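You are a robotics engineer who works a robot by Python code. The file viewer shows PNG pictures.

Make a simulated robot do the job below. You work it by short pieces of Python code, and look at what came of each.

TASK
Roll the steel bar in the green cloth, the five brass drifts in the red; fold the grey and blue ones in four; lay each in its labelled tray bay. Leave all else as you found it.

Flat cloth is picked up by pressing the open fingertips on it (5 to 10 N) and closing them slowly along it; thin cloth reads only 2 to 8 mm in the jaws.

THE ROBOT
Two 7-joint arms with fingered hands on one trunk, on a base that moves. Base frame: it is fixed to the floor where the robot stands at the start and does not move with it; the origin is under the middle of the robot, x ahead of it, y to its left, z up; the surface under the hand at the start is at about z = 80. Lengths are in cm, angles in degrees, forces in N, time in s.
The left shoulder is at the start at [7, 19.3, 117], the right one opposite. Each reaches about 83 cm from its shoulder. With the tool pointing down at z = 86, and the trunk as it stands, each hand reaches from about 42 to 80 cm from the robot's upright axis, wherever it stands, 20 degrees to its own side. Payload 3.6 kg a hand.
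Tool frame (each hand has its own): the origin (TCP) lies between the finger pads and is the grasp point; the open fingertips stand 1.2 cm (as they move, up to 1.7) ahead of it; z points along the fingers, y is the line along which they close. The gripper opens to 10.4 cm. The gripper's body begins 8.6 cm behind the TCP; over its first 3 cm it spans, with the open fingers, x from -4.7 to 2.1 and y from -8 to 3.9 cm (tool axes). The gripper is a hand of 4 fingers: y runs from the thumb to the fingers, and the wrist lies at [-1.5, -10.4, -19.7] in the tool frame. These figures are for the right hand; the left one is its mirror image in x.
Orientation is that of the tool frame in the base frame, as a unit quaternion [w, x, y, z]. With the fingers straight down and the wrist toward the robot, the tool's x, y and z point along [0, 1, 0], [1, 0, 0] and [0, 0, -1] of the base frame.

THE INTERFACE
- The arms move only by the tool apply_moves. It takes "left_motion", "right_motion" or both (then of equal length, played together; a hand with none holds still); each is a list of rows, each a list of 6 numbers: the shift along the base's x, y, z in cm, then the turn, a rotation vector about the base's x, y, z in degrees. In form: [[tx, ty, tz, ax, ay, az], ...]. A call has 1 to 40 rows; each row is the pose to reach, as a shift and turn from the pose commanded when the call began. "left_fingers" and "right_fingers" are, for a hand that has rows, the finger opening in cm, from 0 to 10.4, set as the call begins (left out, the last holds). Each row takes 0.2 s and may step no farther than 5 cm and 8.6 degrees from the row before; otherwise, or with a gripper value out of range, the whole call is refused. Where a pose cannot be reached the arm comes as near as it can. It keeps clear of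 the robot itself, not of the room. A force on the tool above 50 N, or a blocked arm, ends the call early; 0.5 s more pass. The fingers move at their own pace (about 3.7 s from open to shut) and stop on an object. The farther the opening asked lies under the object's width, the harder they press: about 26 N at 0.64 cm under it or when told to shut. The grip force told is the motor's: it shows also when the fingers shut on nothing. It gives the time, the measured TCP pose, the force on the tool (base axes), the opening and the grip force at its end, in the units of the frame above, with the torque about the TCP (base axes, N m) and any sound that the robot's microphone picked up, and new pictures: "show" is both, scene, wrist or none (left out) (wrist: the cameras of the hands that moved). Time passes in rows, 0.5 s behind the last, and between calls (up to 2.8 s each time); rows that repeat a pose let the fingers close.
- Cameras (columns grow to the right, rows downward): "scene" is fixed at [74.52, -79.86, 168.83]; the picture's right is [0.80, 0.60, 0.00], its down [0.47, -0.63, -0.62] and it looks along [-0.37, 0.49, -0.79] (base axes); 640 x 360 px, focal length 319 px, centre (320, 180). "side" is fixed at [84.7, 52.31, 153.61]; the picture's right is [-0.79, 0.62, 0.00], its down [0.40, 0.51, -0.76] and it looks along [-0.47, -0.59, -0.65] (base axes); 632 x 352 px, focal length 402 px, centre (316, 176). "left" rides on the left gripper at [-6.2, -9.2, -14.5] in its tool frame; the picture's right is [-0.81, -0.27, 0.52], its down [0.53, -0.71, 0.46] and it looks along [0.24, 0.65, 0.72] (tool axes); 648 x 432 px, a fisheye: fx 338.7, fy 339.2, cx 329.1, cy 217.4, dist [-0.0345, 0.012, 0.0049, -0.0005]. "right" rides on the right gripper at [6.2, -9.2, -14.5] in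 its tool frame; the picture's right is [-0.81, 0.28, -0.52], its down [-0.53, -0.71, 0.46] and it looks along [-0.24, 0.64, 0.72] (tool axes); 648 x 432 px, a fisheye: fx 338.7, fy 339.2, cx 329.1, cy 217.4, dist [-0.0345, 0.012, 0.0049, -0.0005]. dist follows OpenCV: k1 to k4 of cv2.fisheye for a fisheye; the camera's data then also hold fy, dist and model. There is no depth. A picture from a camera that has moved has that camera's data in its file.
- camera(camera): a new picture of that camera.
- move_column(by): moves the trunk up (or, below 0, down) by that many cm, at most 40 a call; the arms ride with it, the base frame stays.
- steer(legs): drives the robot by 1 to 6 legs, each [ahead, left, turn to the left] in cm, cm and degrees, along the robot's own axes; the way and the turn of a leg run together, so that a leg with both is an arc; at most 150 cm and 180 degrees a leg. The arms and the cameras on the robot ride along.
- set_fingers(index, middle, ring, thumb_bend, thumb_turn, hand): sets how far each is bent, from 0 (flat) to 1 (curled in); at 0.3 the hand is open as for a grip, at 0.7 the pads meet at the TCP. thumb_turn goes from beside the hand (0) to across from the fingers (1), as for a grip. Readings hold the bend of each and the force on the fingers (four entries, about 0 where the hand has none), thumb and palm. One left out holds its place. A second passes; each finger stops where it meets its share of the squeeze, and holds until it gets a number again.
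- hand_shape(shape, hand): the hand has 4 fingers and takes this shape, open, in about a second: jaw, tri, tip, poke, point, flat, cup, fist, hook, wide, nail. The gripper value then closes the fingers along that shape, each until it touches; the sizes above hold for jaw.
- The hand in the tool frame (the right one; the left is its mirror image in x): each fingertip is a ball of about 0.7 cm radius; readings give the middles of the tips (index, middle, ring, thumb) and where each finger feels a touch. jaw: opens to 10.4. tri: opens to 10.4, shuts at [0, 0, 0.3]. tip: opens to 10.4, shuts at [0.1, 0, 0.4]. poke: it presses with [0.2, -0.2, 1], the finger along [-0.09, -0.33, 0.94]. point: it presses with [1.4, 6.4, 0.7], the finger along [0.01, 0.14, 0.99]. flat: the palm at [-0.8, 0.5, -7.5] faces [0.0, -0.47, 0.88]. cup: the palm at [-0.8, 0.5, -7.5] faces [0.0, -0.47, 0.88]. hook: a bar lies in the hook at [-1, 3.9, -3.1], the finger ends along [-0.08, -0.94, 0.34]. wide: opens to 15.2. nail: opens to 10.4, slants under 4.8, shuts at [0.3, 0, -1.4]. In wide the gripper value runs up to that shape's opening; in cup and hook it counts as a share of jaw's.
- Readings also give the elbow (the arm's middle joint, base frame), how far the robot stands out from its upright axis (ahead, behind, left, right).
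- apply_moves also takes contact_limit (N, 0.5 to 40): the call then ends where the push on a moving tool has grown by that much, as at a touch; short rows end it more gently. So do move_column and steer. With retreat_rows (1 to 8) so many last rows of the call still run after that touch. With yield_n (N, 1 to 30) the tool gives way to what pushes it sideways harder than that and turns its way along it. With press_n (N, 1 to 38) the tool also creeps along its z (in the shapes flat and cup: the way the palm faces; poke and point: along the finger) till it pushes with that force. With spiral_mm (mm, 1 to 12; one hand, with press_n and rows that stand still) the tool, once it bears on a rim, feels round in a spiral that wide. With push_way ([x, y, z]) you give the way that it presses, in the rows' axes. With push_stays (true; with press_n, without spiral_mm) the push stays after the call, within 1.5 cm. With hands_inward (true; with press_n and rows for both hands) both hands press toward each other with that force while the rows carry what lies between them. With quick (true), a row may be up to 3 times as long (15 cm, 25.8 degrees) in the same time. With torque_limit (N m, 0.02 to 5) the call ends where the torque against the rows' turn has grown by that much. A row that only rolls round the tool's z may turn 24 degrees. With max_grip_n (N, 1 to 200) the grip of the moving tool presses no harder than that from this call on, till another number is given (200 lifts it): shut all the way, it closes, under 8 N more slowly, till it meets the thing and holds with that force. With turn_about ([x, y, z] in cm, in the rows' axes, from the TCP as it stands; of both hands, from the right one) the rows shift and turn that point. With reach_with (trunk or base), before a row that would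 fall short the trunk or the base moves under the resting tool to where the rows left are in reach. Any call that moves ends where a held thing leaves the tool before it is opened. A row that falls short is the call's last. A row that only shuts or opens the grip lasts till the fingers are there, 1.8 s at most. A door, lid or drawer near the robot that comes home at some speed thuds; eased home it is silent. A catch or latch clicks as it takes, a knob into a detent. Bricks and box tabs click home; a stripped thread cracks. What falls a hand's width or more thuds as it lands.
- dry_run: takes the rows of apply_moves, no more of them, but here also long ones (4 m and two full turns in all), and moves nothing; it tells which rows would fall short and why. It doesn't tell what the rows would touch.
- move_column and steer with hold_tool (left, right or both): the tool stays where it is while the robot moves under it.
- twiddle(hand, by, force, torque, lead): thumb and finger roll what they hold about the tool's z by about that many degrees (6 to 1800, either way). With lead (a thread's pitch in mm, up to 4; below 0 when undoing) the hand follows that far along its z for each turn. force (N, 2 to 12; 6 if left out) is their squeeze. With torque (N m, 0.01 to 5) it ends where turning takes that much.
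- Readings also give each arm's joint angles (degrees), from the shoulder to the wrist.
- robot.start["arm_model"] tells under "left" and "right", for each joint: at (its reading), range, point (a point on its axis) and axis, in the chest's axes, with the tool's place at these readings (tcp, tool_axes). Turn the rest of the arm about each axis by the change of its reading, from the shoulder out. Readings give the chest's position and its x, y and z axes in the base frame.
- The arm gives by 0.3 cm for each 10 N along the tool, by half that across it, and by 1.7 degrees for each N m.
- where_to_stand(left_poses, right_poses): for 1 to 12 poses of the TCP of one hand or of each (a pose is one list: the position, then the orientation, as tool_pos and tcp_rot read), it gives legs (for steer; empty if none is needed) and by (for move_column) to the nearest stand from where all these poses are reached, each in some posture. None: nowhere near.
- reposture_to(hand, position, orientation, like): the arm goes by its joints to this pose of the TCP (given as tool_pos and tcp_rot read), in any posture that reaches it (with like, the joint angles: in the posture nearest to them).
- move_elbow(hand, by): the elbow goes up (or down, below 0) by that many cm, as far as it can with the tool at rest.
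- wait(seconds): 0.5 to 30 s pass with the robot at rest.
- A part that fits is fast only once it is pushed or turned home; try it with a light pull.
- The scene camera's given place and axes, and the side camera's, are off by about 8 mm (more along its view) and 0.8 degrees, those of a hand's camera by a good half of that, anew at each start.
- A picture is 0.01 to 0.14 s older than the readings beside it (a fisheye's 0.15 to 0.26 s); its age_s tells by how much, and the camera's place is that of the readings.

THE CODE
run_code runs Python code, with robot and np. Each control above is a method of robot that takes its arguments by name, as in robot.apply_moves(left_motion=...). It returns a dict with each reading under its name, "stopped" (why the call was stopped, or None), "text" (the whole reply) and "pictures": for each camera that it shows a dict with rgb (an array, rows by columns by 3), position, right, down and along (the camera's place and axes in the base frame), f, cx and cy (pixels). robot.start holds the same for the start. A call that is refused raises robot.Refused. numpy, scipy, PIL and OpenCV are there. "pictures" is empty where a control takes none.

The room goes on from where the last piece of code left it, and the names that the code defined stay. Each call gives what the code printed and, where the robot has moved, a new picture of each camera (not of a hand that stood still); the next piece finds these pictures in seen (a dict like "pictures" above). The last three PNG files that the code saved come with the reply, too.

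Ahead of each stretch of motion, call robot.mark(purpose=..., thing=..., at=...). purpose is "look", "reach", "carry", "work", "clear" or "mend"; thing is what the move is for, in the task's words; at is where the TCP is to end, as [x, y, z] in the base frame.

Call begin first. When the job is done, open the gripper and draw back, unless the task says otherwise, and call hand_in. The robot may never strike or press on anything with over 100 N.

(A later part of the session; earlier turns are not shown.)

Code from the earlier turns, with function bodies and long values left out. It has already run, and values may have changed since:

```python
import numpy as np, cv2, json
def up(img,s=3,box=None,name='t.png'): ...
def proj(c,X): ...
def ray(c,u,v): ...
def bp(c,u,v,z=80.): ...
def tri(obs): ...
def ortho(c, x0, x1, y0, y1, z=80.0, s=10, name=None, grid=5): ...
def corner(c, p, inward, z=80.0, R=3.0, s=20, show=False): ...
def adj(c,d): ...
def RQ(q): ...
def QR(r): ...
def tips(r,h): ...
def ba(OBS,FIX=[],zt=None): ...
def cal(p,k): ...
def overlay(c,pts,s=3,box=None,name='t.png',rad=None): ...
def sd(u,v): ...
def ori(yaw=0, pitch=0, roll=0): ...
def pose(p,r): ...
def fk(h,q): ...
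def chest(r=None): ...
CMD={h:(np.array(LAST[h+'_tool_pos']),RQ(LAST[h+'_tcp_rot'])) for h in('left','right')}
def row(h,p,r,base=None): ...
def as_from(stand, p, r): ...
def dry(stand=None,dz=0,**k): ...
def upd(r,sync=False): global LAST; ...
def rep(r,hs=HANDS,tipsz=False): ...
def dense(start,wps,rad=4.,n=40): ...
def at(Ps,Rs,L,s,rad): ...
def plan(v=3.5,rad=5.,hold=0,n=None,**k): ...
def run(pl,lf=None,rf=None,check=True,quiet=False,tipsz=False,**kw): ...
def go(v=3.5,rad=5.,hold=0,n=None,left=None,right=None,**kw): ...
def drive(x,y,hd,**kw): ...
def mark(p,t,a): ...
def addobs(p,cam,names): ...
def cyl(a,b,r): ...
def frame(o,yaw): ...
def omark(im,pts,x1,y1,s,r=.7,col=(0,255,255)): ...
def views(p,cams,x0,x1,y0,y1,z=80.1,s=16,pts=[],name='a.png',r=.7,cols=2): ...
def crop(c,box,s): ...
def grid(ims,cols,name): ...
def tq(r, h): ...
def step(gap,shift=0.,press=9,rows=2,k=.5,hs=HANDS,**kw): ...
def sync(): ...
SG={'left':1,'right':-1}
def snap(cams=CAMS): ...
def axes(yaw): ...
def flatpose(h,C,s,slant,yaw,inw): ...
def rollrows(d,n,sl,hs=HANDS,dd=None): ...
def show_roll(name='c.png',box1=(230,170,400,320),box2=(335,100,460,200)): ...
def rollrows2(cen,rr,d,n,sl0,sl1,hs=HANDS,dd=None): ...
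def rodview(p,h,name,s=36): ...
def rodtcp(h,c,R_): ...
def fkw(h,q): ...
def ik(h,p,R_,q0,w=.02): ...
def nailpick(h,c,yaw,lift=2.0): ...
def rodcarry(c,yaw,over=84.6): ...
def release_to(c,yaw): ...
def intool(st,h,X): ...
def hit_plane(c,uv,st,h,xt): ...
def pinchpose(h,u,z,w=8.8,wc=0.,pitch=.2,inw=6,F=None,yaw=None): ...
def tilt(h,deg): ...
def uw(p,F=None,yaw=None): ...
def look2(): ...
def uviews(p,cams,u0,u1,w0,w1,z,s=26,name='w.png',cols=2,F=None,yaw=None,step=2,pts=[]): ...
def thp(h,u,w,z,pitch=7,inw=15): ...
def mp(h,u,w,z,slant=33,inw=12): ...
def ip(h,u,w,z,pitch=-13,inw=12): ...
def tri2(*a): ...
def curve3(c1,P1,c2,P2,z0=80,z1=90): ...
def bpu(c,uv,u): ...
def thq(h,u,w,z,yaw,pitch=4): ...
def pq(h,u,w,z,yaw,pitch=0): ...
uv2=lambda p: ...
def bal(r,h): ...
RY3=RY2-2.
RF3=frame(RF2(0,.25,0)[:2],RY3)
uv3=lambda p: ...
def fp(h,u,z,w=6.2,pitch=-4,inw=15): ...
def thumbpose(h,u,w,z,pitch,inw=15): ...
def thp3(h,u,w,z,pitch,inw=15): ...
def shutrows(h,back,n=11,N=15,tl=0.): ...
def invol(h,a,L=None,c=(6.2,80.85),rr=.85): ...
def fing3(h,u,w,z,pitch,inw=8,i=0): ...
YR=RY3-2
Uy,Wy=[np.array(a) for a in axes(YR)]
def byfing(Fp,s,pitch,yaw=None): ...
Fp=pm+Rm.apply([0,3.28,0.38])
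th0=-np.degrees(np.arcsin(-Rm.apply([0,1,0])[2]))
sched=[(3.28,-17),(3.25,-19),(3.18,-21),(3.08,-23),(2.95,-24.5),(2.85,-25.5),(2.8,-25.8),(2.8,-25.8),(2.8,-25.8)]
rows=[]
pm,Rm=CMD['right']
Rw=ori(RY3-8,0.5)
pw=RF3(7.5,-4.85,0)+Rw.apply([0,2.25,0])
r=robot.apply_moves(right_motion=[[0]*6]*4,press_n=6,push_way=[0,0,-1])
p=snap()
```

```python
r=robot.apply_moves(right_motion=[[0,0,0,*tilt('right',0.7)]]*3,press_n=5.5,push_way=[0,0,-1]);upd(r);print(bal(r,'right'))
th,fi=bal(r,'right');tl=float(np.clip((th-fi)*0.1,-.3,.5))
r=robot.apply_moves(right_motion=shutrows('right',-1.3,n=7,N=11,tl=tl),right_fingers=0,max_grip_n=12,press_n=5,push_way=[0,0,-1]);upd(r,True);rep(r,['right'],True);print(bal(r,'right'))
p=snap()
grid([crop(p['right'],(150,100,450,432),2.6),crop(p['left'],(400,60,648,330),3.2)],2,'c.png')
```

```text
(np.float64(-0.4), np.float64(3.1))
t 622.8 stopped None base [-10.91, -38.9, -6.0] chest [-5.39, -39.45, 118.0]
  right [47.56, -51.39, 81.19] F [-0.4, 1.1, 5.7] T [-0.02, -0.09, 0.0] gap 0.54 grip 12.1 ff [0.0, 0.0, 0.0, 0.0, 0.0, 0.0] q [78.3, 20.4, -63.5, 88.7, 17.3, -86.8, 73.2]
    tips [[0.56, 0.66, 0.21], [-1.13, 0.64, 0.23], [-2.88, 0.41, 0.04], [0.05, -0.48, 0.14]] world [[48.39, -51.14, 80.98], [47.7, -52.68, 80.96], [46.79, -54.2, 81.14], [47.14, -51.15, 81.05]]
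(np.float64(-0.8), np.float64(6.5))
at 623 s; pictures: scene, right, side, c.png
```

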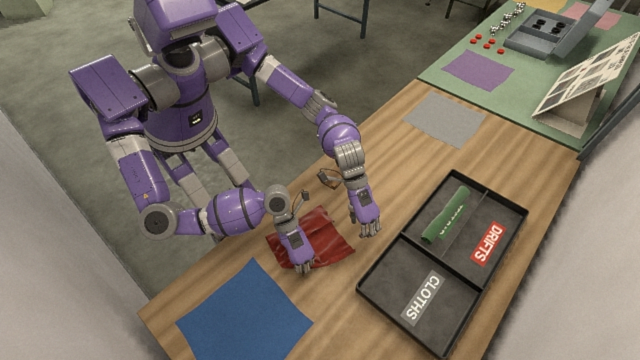

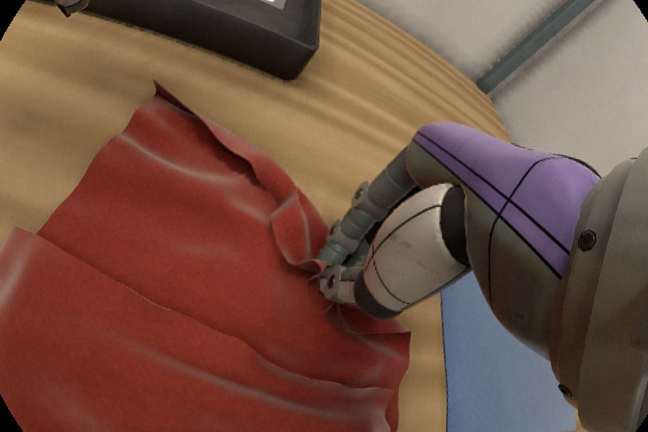

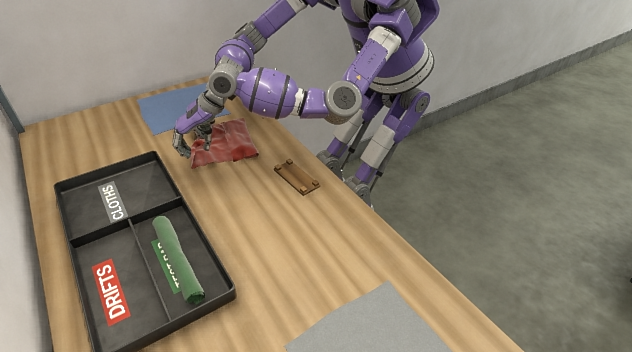

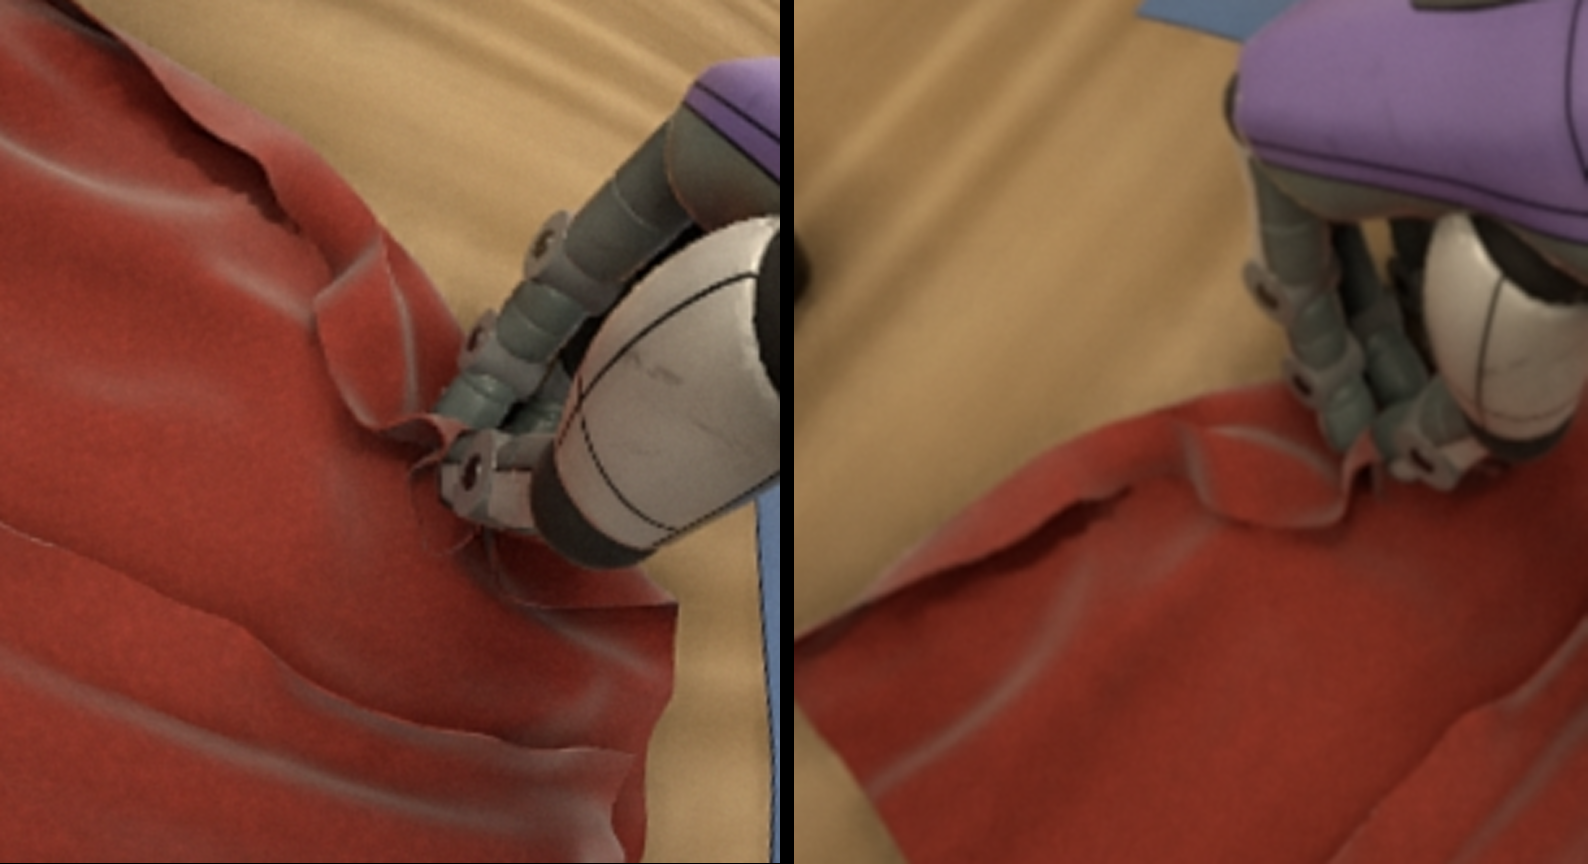

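```python
mark('work','red cloth',RF3(15.2,-7.2,82.4))
r=go(right=[(RF3(11.4,-5.3,82.8),ori(RY3-6,-1)),(RF3(13.2,-6.2,83.4),ori(RY3,-4)),(RF3(15.2,-7.2,82.4),ori(RY3+6,-8))],v=1.0,rad=1,tipsz=True,contact_limit=7.5)
p=snap()
uviews(p,['right','left','scene','side'],-4,21,-14,14,80.5,s=24,name='w.png',cols=2,F=RF3,yaw=RY3)
grid([crop(p['right'],(60,120,450,432),2.3),crop(p['left'],(300,60,648,400),2.3)],2,'c.png')
```

```text
t 625.8 stopped None base [-10.91, -38.9, -6.0] chest [-5.35, -39.45, 118.0]
  right [51.11, -54.45, 82.13] F [-0.4, 0.1, 0.1] T [-0.04, -0.05, -0.01] gap 0.22 grip 11.8 ff [0.1, 0.1, 0.0, 0.0, 0.0, 0.0] q [84.2, 21.3, -59.7, 75.6, 33.5, -76.8, 49.1]
    tips [[0.56, 0.73, 0.43], [-1.11, 0.44, 0.2], [-2.82, 0.29, 0.04], [-0.09, -0.37, 0.16]] world [[51.86, -54.01, 81.6], [51.33, -55.61, 81.88], [50.91, -57.28, 82.06], [50.71, -54.47, 82.02]]
at 626 s; pictures: scene, right, side, w.png, c.png
```

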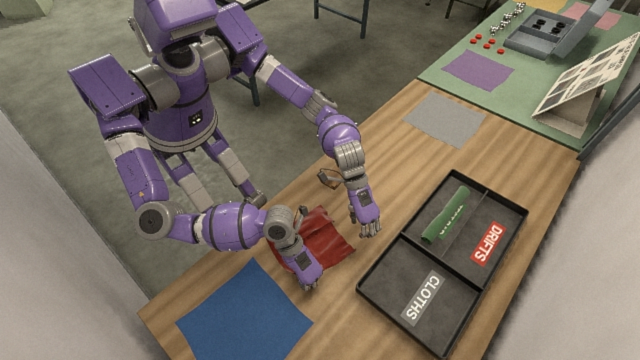

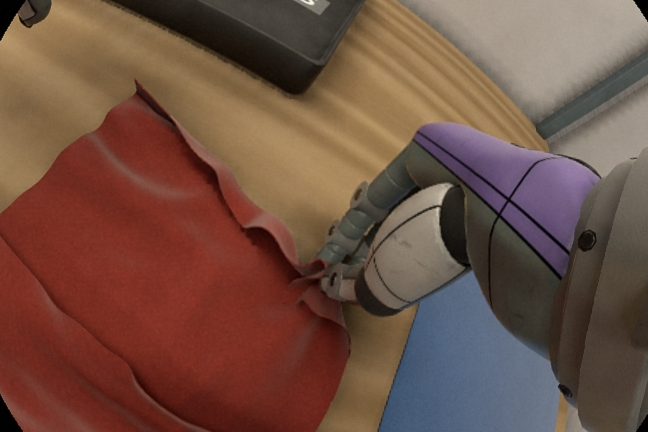

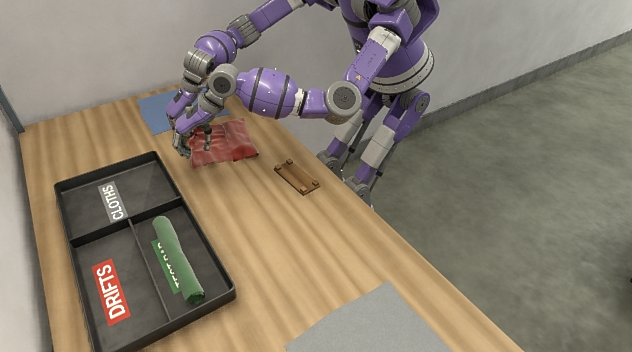

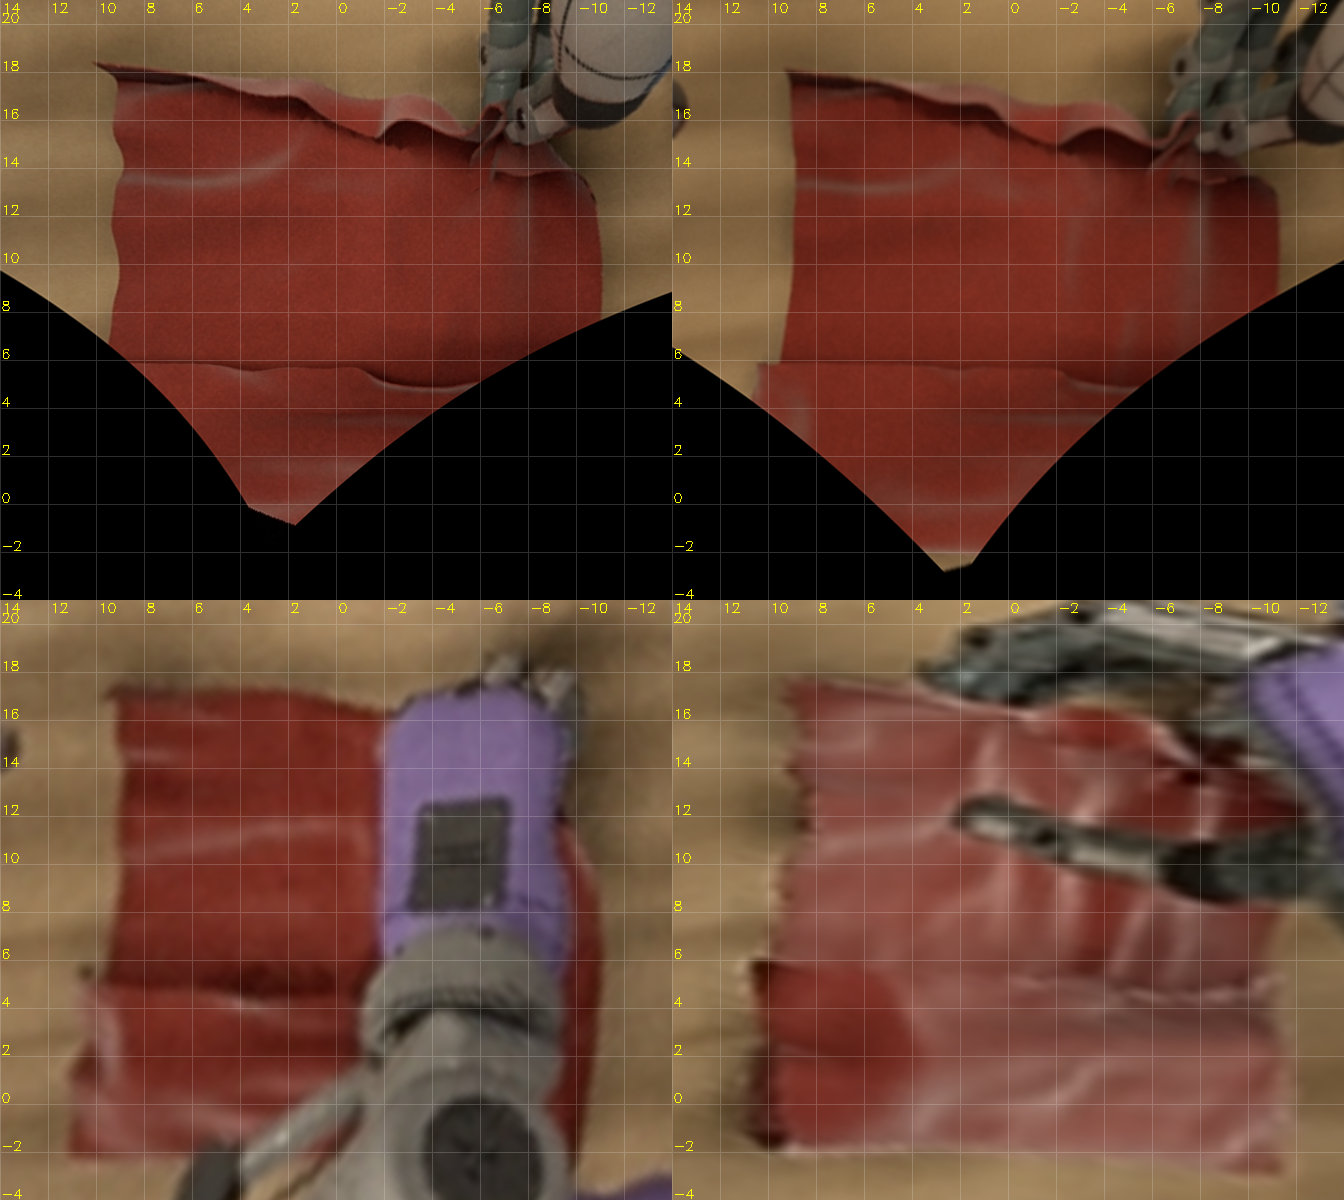

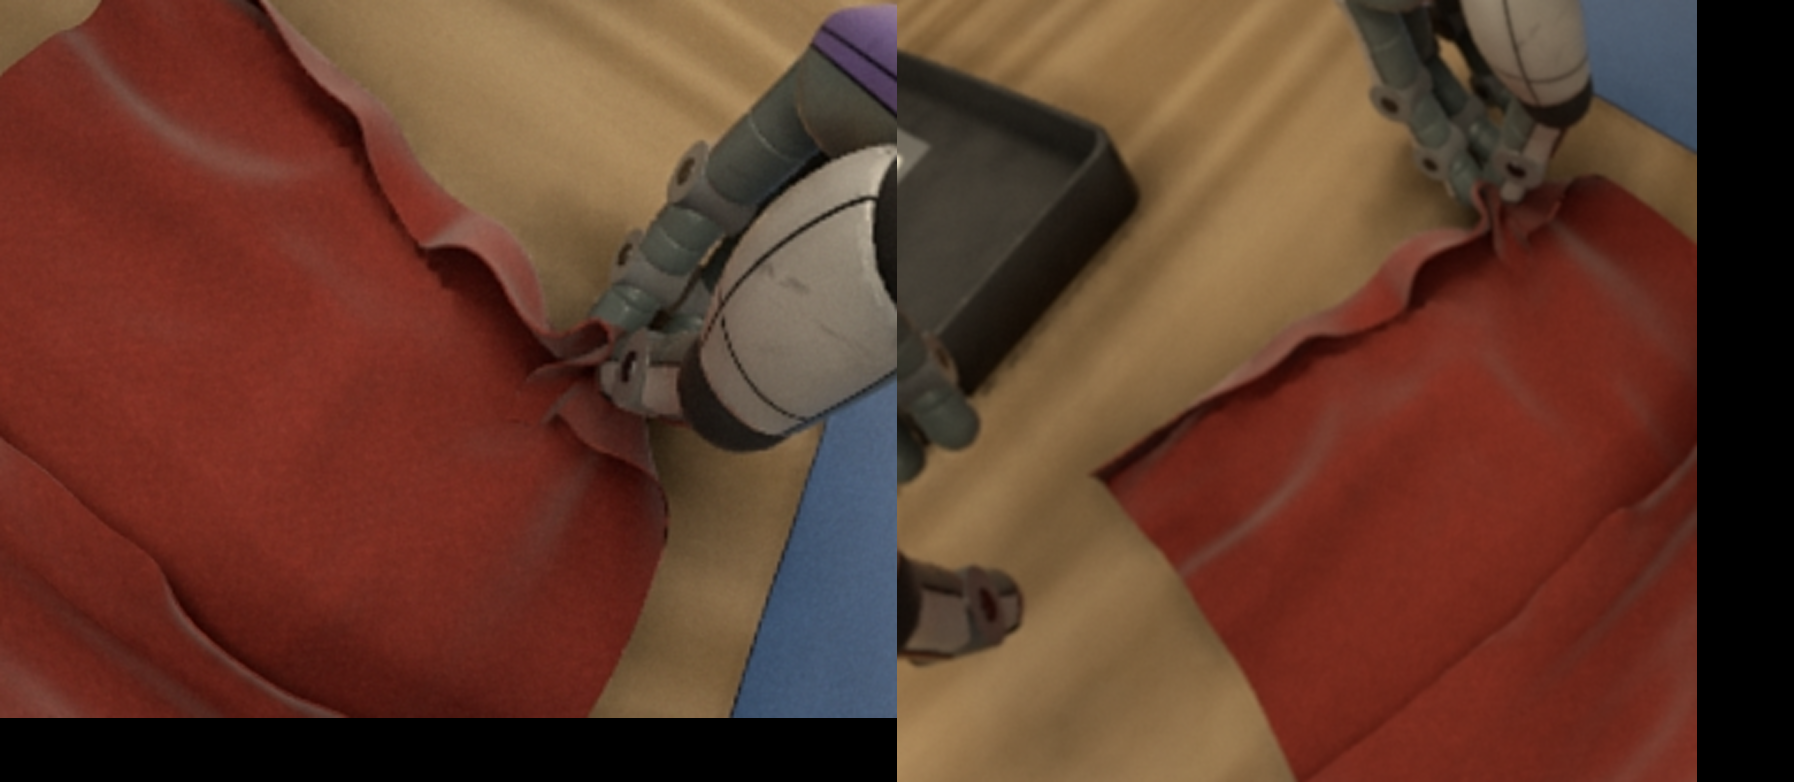

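```python
pl_=RF3(17.15,7.2,81.42);Rl=ori(RY3-13,0)
mark('reach','red cloth',pl_)
r=go(left=[(pl_+[0,0,2.5],Rl),(pl_,Rl)],right=[(RF3(15.3,-7.35,82.2),ori(RY3+9,-6)),(RF3(15.3,-7.45,82.2),ori(RY3+11,-4))],v=1.6,rad=1.2,lf=3.0,quiet=True)
r=robot.apply_moves(left_motion=[[0]*6]*7,left_fingers=0,max_grip_n=12);upd(r);rep(r,tipsz=True)
p=snap()
grid([crop(p['right'],(60,40,450,400),2.3),crop(p['left'],(220,60,648,400),2.3)],2,'c.png')
```

```text
t 631.0 stopped None base [-10.91, -38.9, -6.0] chest [-5.35, -39.46, 118.0]
  left [56.9, -41.09, 81.42] F [0.3, -0.1, 0.4] T [0.04, 0.06, -0.02] gap 0.0 grip 12.0 ff [0.1, 0.0, 0.0, 0.0, 0.0, 0.0] q [81.0, 12.8, -47.9, 62.0, 36.6, -60.0, 11.3]
    tips [[-0.28, 0.46, 0.42], [1.07, 0.09, 0.42], [2.86, -0.03, 0.11], [0.2, -0.64, 0.41]] world [[57.17, -41.56, 81.0], [57.49, -40.19, 81.0], [58.24, -38.56, 81.31], [56.43, -40.61, 81.01]]
  right [51.17, -54.8, 81.96] F [-0.7, 0.2, 0.0] T [-0.03, -0.07, -0.02] gap 0.22 grip 12.4 ff [0.0, 0.1, 0.1, 0.0, 0.1, 0.1] q [82.4, 24.1, -60.0, 79.3, 32.5, -72.2, 46.0]
    tips [[0.56, 0.73, 0.43], [-1.11, 0.44, 0.2], [-2.82, 0.29, 0.04], [-0.09, -0.37, 0.16]] world [[51.91, -54.3, 81.48], [51.51, -55.94, 81.73], [51.23, -57.63, 81.91], [50.78, -54.86, 81.83]]
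at 631 s; pictures: scene, right, left, side, c.png
```

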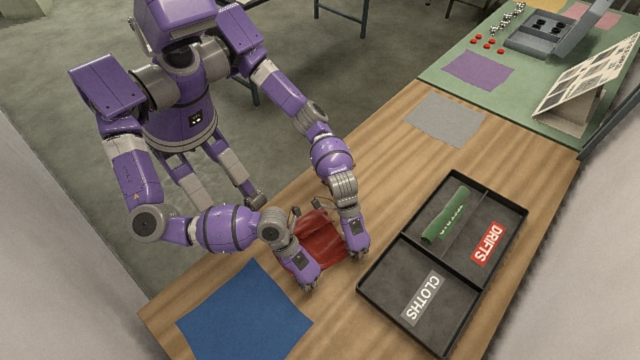

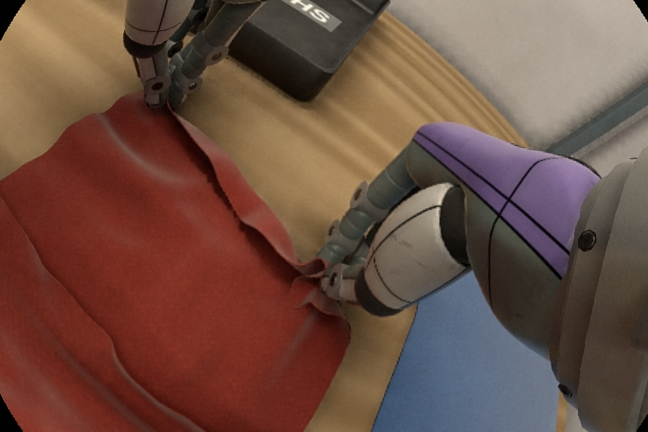

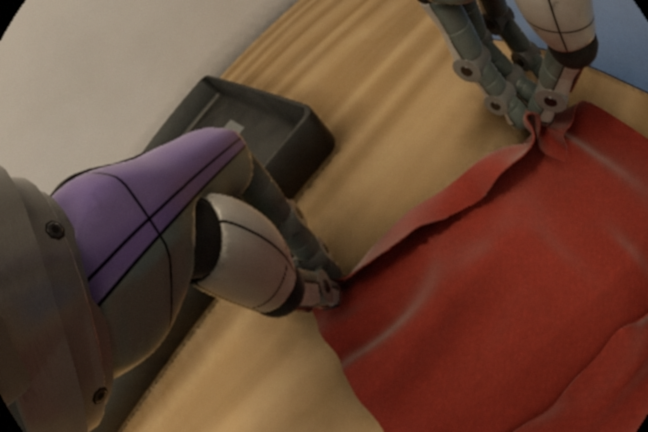

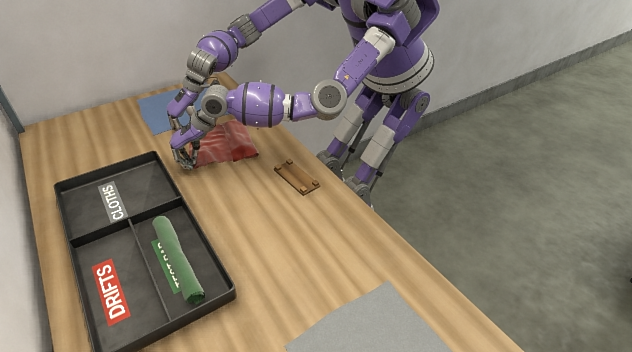

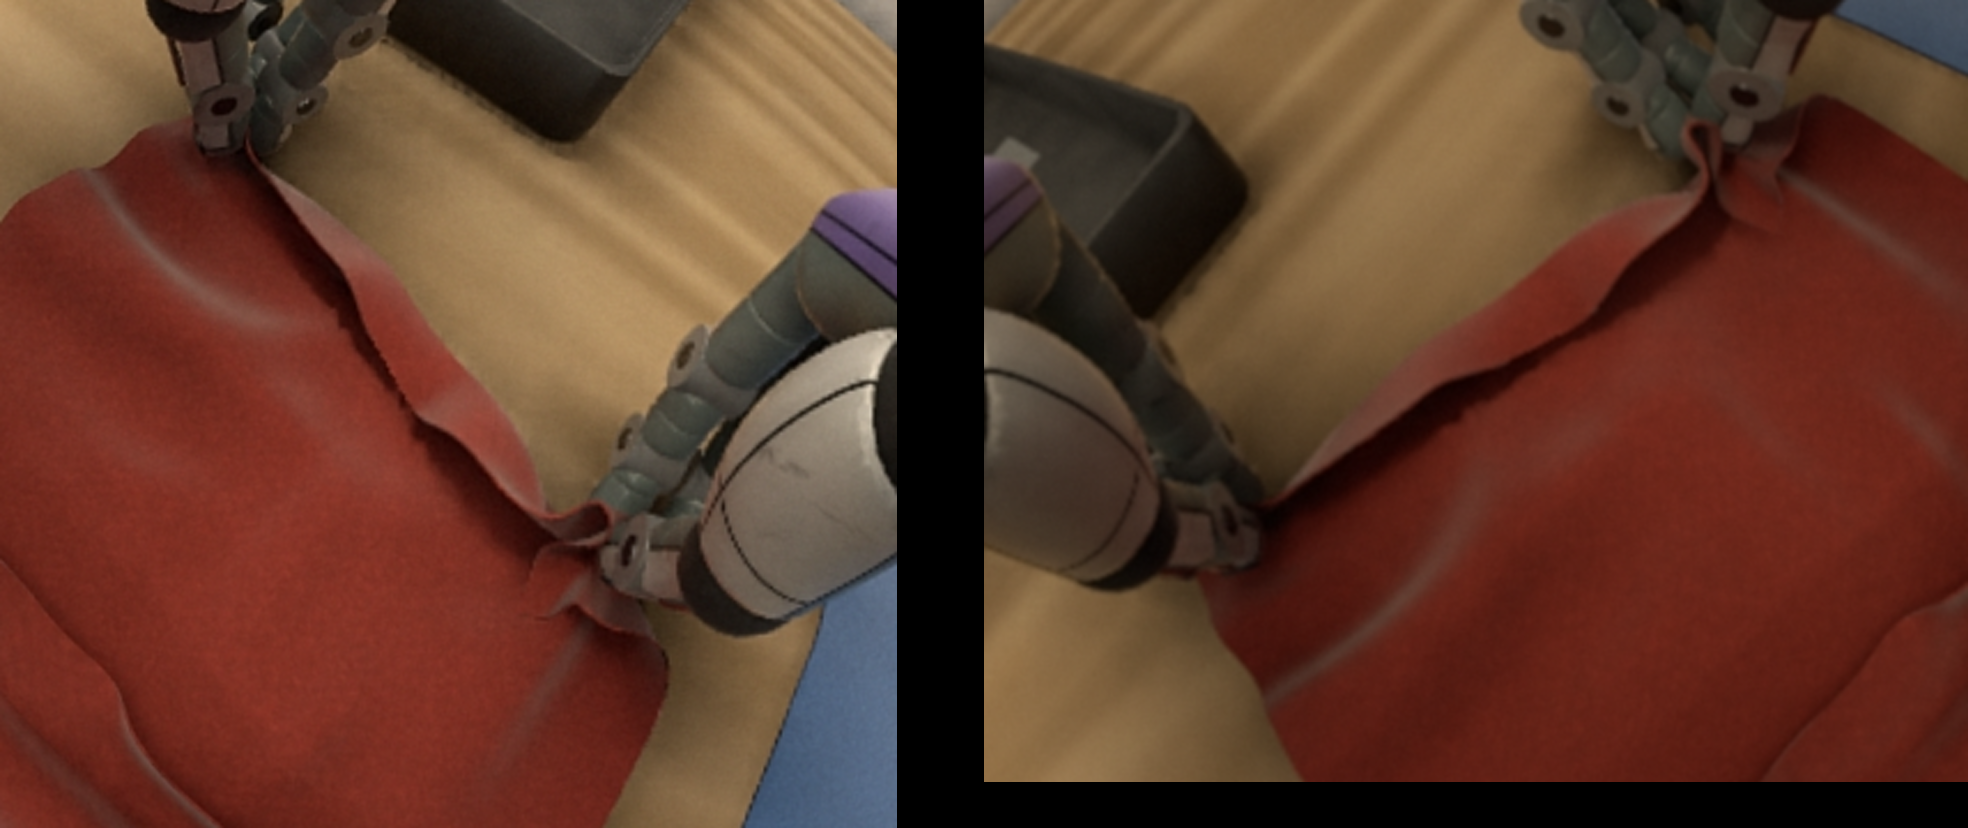

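```python
poly=np.array([(3.6,80.15),(4.45,80.8),(3.5,82.8),(2.2,83.0),(-1.4,81.65),(-1.95,80.9)])
def invol(L,th,du):
    d=np.array([np.cos(np.radians(th)),np.sin(np.radians(th))]);used=0;k=0
    for i in range(len(poly)-1):
        e=poly[i+1]-poly[i];a=np.degrees(np.arctan2(e[1],e[0]))%360
        if th>a: used+=np.linalg.norm(e);k=i+1
    q=poly[k]+d*(L-used);return q[0]+du,q[1]+0.4
TH=[25,50,75,100,125,150,170,186]
SL=[.5,.9,1.0,1.0,1.0,.8,.6,.45]
W={}
for h,L,du,w,inw in (('left',14.0,.35,7.2,13),('right',12.25,-.4,-7.45,11)):
    W[h]=[]
    for i,(th,sl) in enumerate(zip(TH,SL)):
        u,z=invol(L-sl,th,du);pit=np.interp(th,[0,186],[-3,8])
        W[h].append((RF3(u,w+(3.6-u)*0.05-0.05*SG[h],z),ori(RY3-2*th/186-inw*SG[h],pit)))
    print(h,[np.round(uv3(q[0]),1).tolist() for q in W[h]])
mark('work','red cloth',W['right'][-1][0])
r=go(left=W['left'],right=W['right'],v=1.9,rad=2,tipsz=True)
p=snap()
uviews(p,['right','left','scene','side'],-11,11,-14,14,81.2,s=24,name='w.png',cols=2,F=RF3,yaw=RY3)
grid([crop(p['side'],(195,105,295,175),9),crop(p['scene'],(245,185,355,265),8)],2,'d.png')
```

```text
left [[16.2, 6.5, 86.3], [12.5, 6.7, 90.4], [7.9, 6.9, 92.7], [2.7, 7.2, 92.9], [-1.7, 7.4, 91.2], [-4.7, 7.6, 88.2], [-6.1, 7.6, 85.0], [-6.4, 7.6, 82.5]]
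right [[13.8, -7.9, 85.5], [10.7, -7.8, 89.1], [6.7, -7.6, 91.0], [2.3, -7.3, 91.2], [-1.5, -7.1, 89.7], [-4.0, -7.0, 87.3], [-5.1, -7.0, 84.7], [-5.4, -7.0, 82.6]]
t 635.6 stopped None base [-10.91, -38.9, -6.0] chest [-5.36, -39.47, 118.05]
  left [34.4, -34.35, 82.48] F [0.3, 0.1, 0.5] T [0.01, 0.07, -0.03] gap 0.0 grip 12.3 ff [0.1, 0.0, 0.0, 0.0, 0.1, 0.0] q [47.5, 44.2, -45.6, 129.4, 19.9, -67.4, 37.2]
    tips [[-0.28, 0.46, 0.42], [1.13, 0.16, 0.45], [2.86, -0.03, 0.11], [0.2, -0.64, 0.41]] world [[34.7, -34.85, 82.13], [35.17, -33.49, 82.06], [35.85, -31.88, 82.37], [34.01, -33.88, 81.98]]
  right [31.38, -48.8, 82.38] F [-0.1, -0.1, 0.0] T [0.0, -0.03, 0.01] gap 0.22 grip 11.4 ff [0.0, 0.0, 0.0, 0.0, 0.1, 0.1] q [65.8, 35.1, -73.6, 130.0, 2.1, -95.0, 77.2]
    tips [[0.56, 0.73, 0.43], [-1.11, 0.44, 0.2], [-2.82, 0.29, 0.04], [-0.09, -0.37, 0.16]] world [[32.22, -48.34, 82.06], [31.71, -49.96, 82.25], [31.34, -51.63, 82.39], [31.03, -48.85, 82.17]]
at 636 s; pictures: scene, right, left, side, w.png, d.png
```

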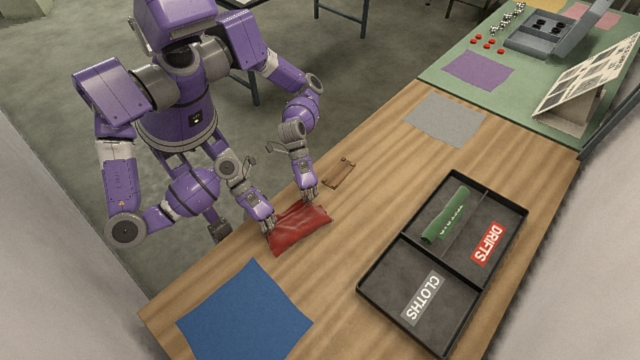

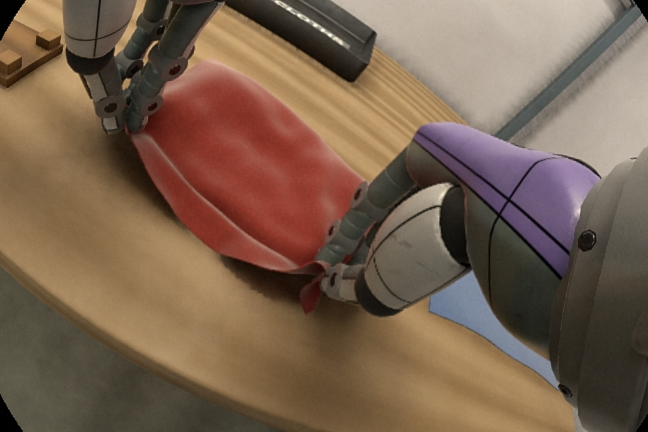

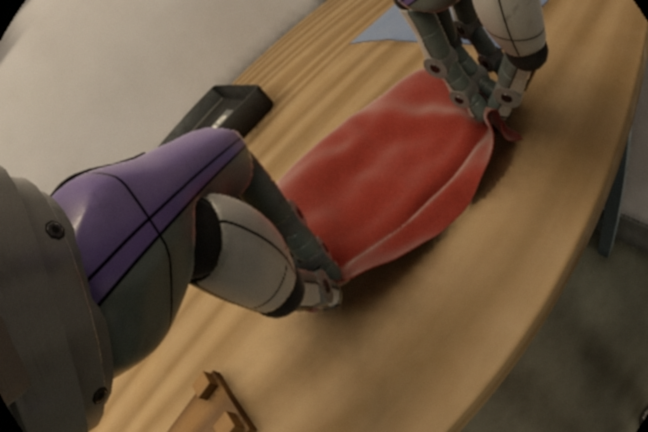

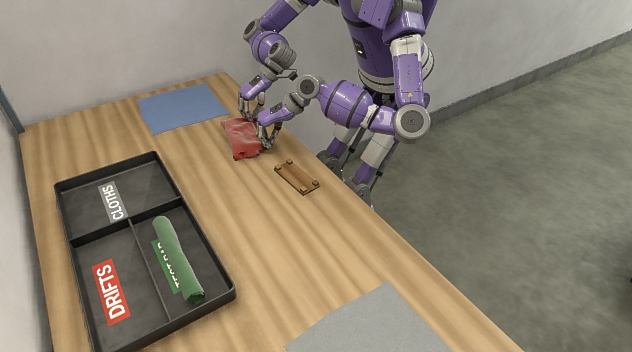

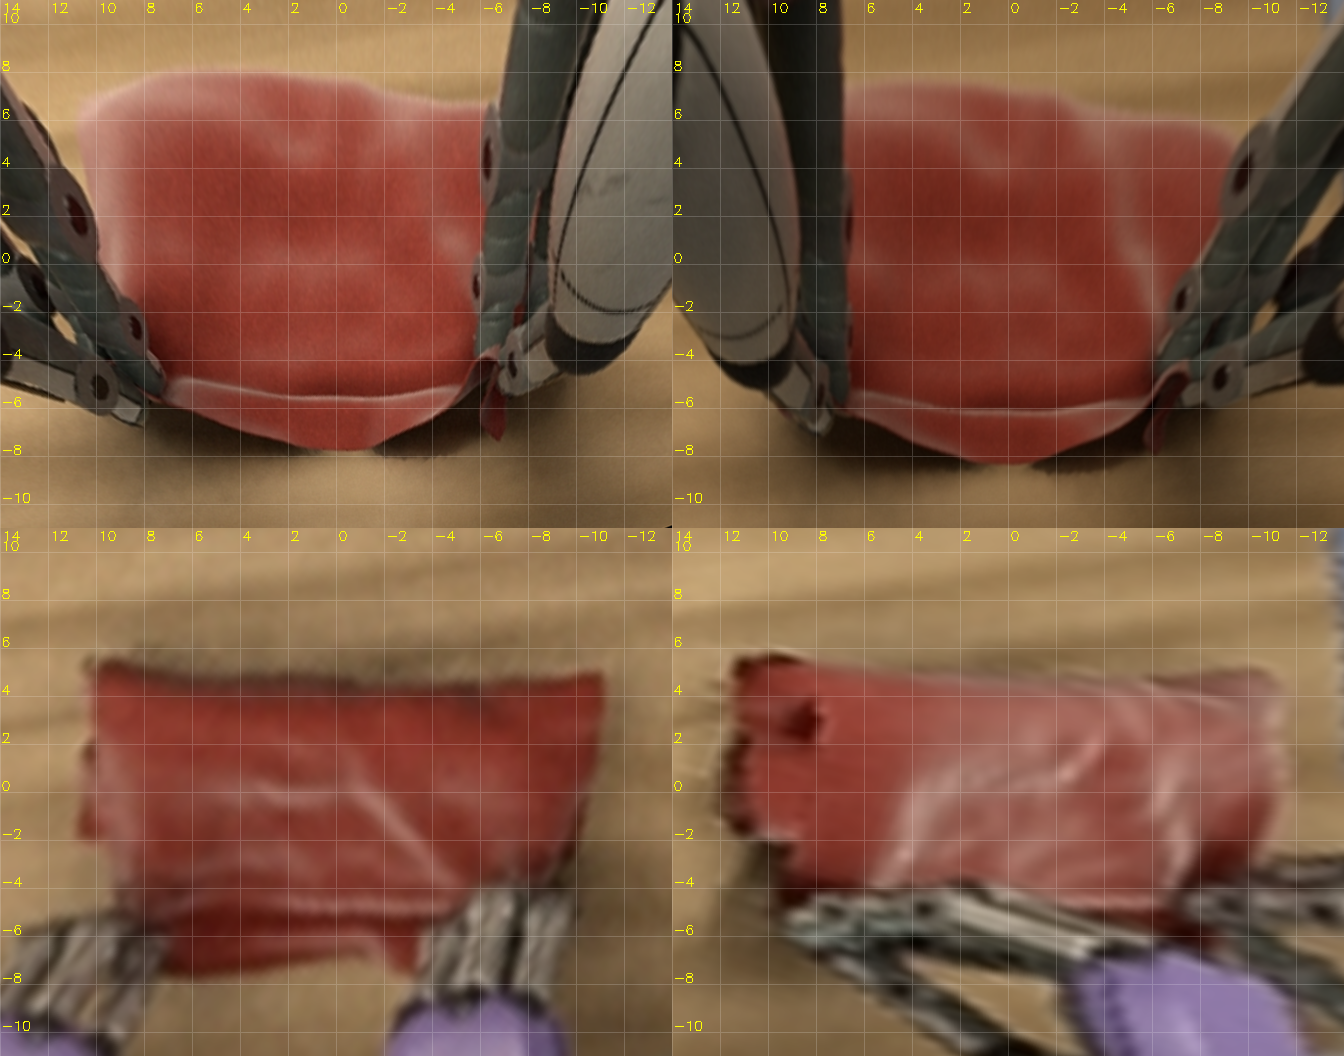

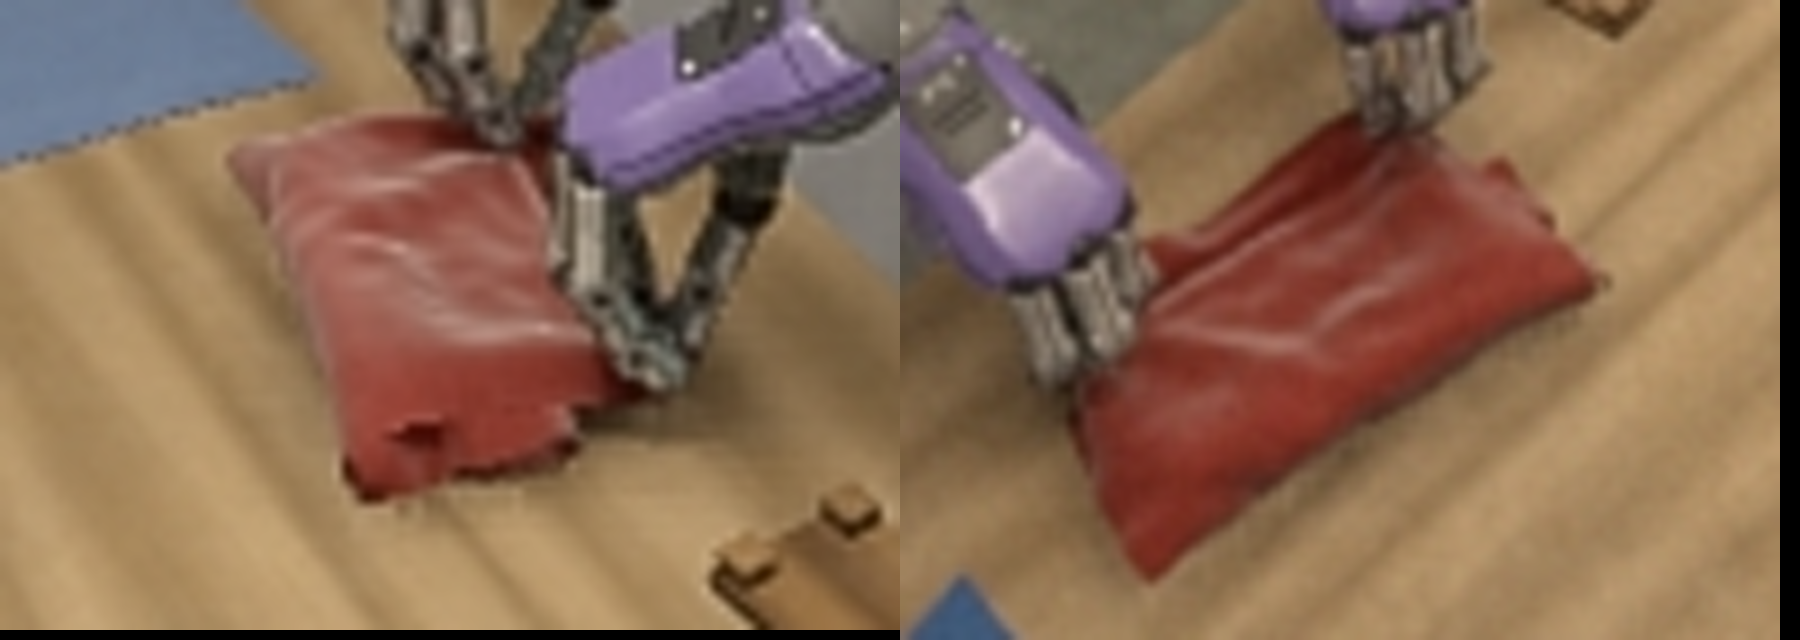

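```python
mark('work','red cloth',RF3(-6.3,-6.95,81.6))
r=go(left=[(RF3(-7.3,7.65,81.6),W['left'][-1][1])],right=[(RF3(-6.3,-6.95,81.6),W['right'][-1][1])],n=5,hold=2,contact_limit=2.0,check=False)
print(r.get('left_mean force'),r.get('right_mean force'))
p=snap()
uviews(p,['right','left','scene','side'],-11,11,-14,14,81.0,s=24,name='w.png',cols=2,F=RF3,yaw=RY3)
grid([crop(p['side'],(195,105,295,175),9),crop(p['scene'],(245,185,355,265),8)],2,'d.png')
```

```text
t 637.2 stopped None base [-10.91, -38.9, -6.0] chest [-5.36, -39.46, 118.05]
  left [33.43, -34.1, 81.6] F [0.6, -0.2, 0.5] T [0.05, 0.06, -0.01] gap 0.0 grip 11.6 ff [0.1, 0.0, 0.0, 0.0, 0.0, 0.1] q [45.2, 45.0, -45.8, 130.2, 17.9, -66.2, 37.9]
  right [30.52, -48.55, 81.38] F [0.5, 0.1, 1.4] T [-0.04, -0.02, -0.02] gap 0.25 grip 11.7 ff [0.0, 0.0, 0.0, 0.0, 0.0, 0.0] q [64.1, 35.0, -74.7, 130.0, -0.1, -94.7, 78.0]
[0.72, -0.04, 0.53] [0.47, -0.07, 1.45]
at 637 s; pictures: scene, right, left, side, w.png, d.png
```

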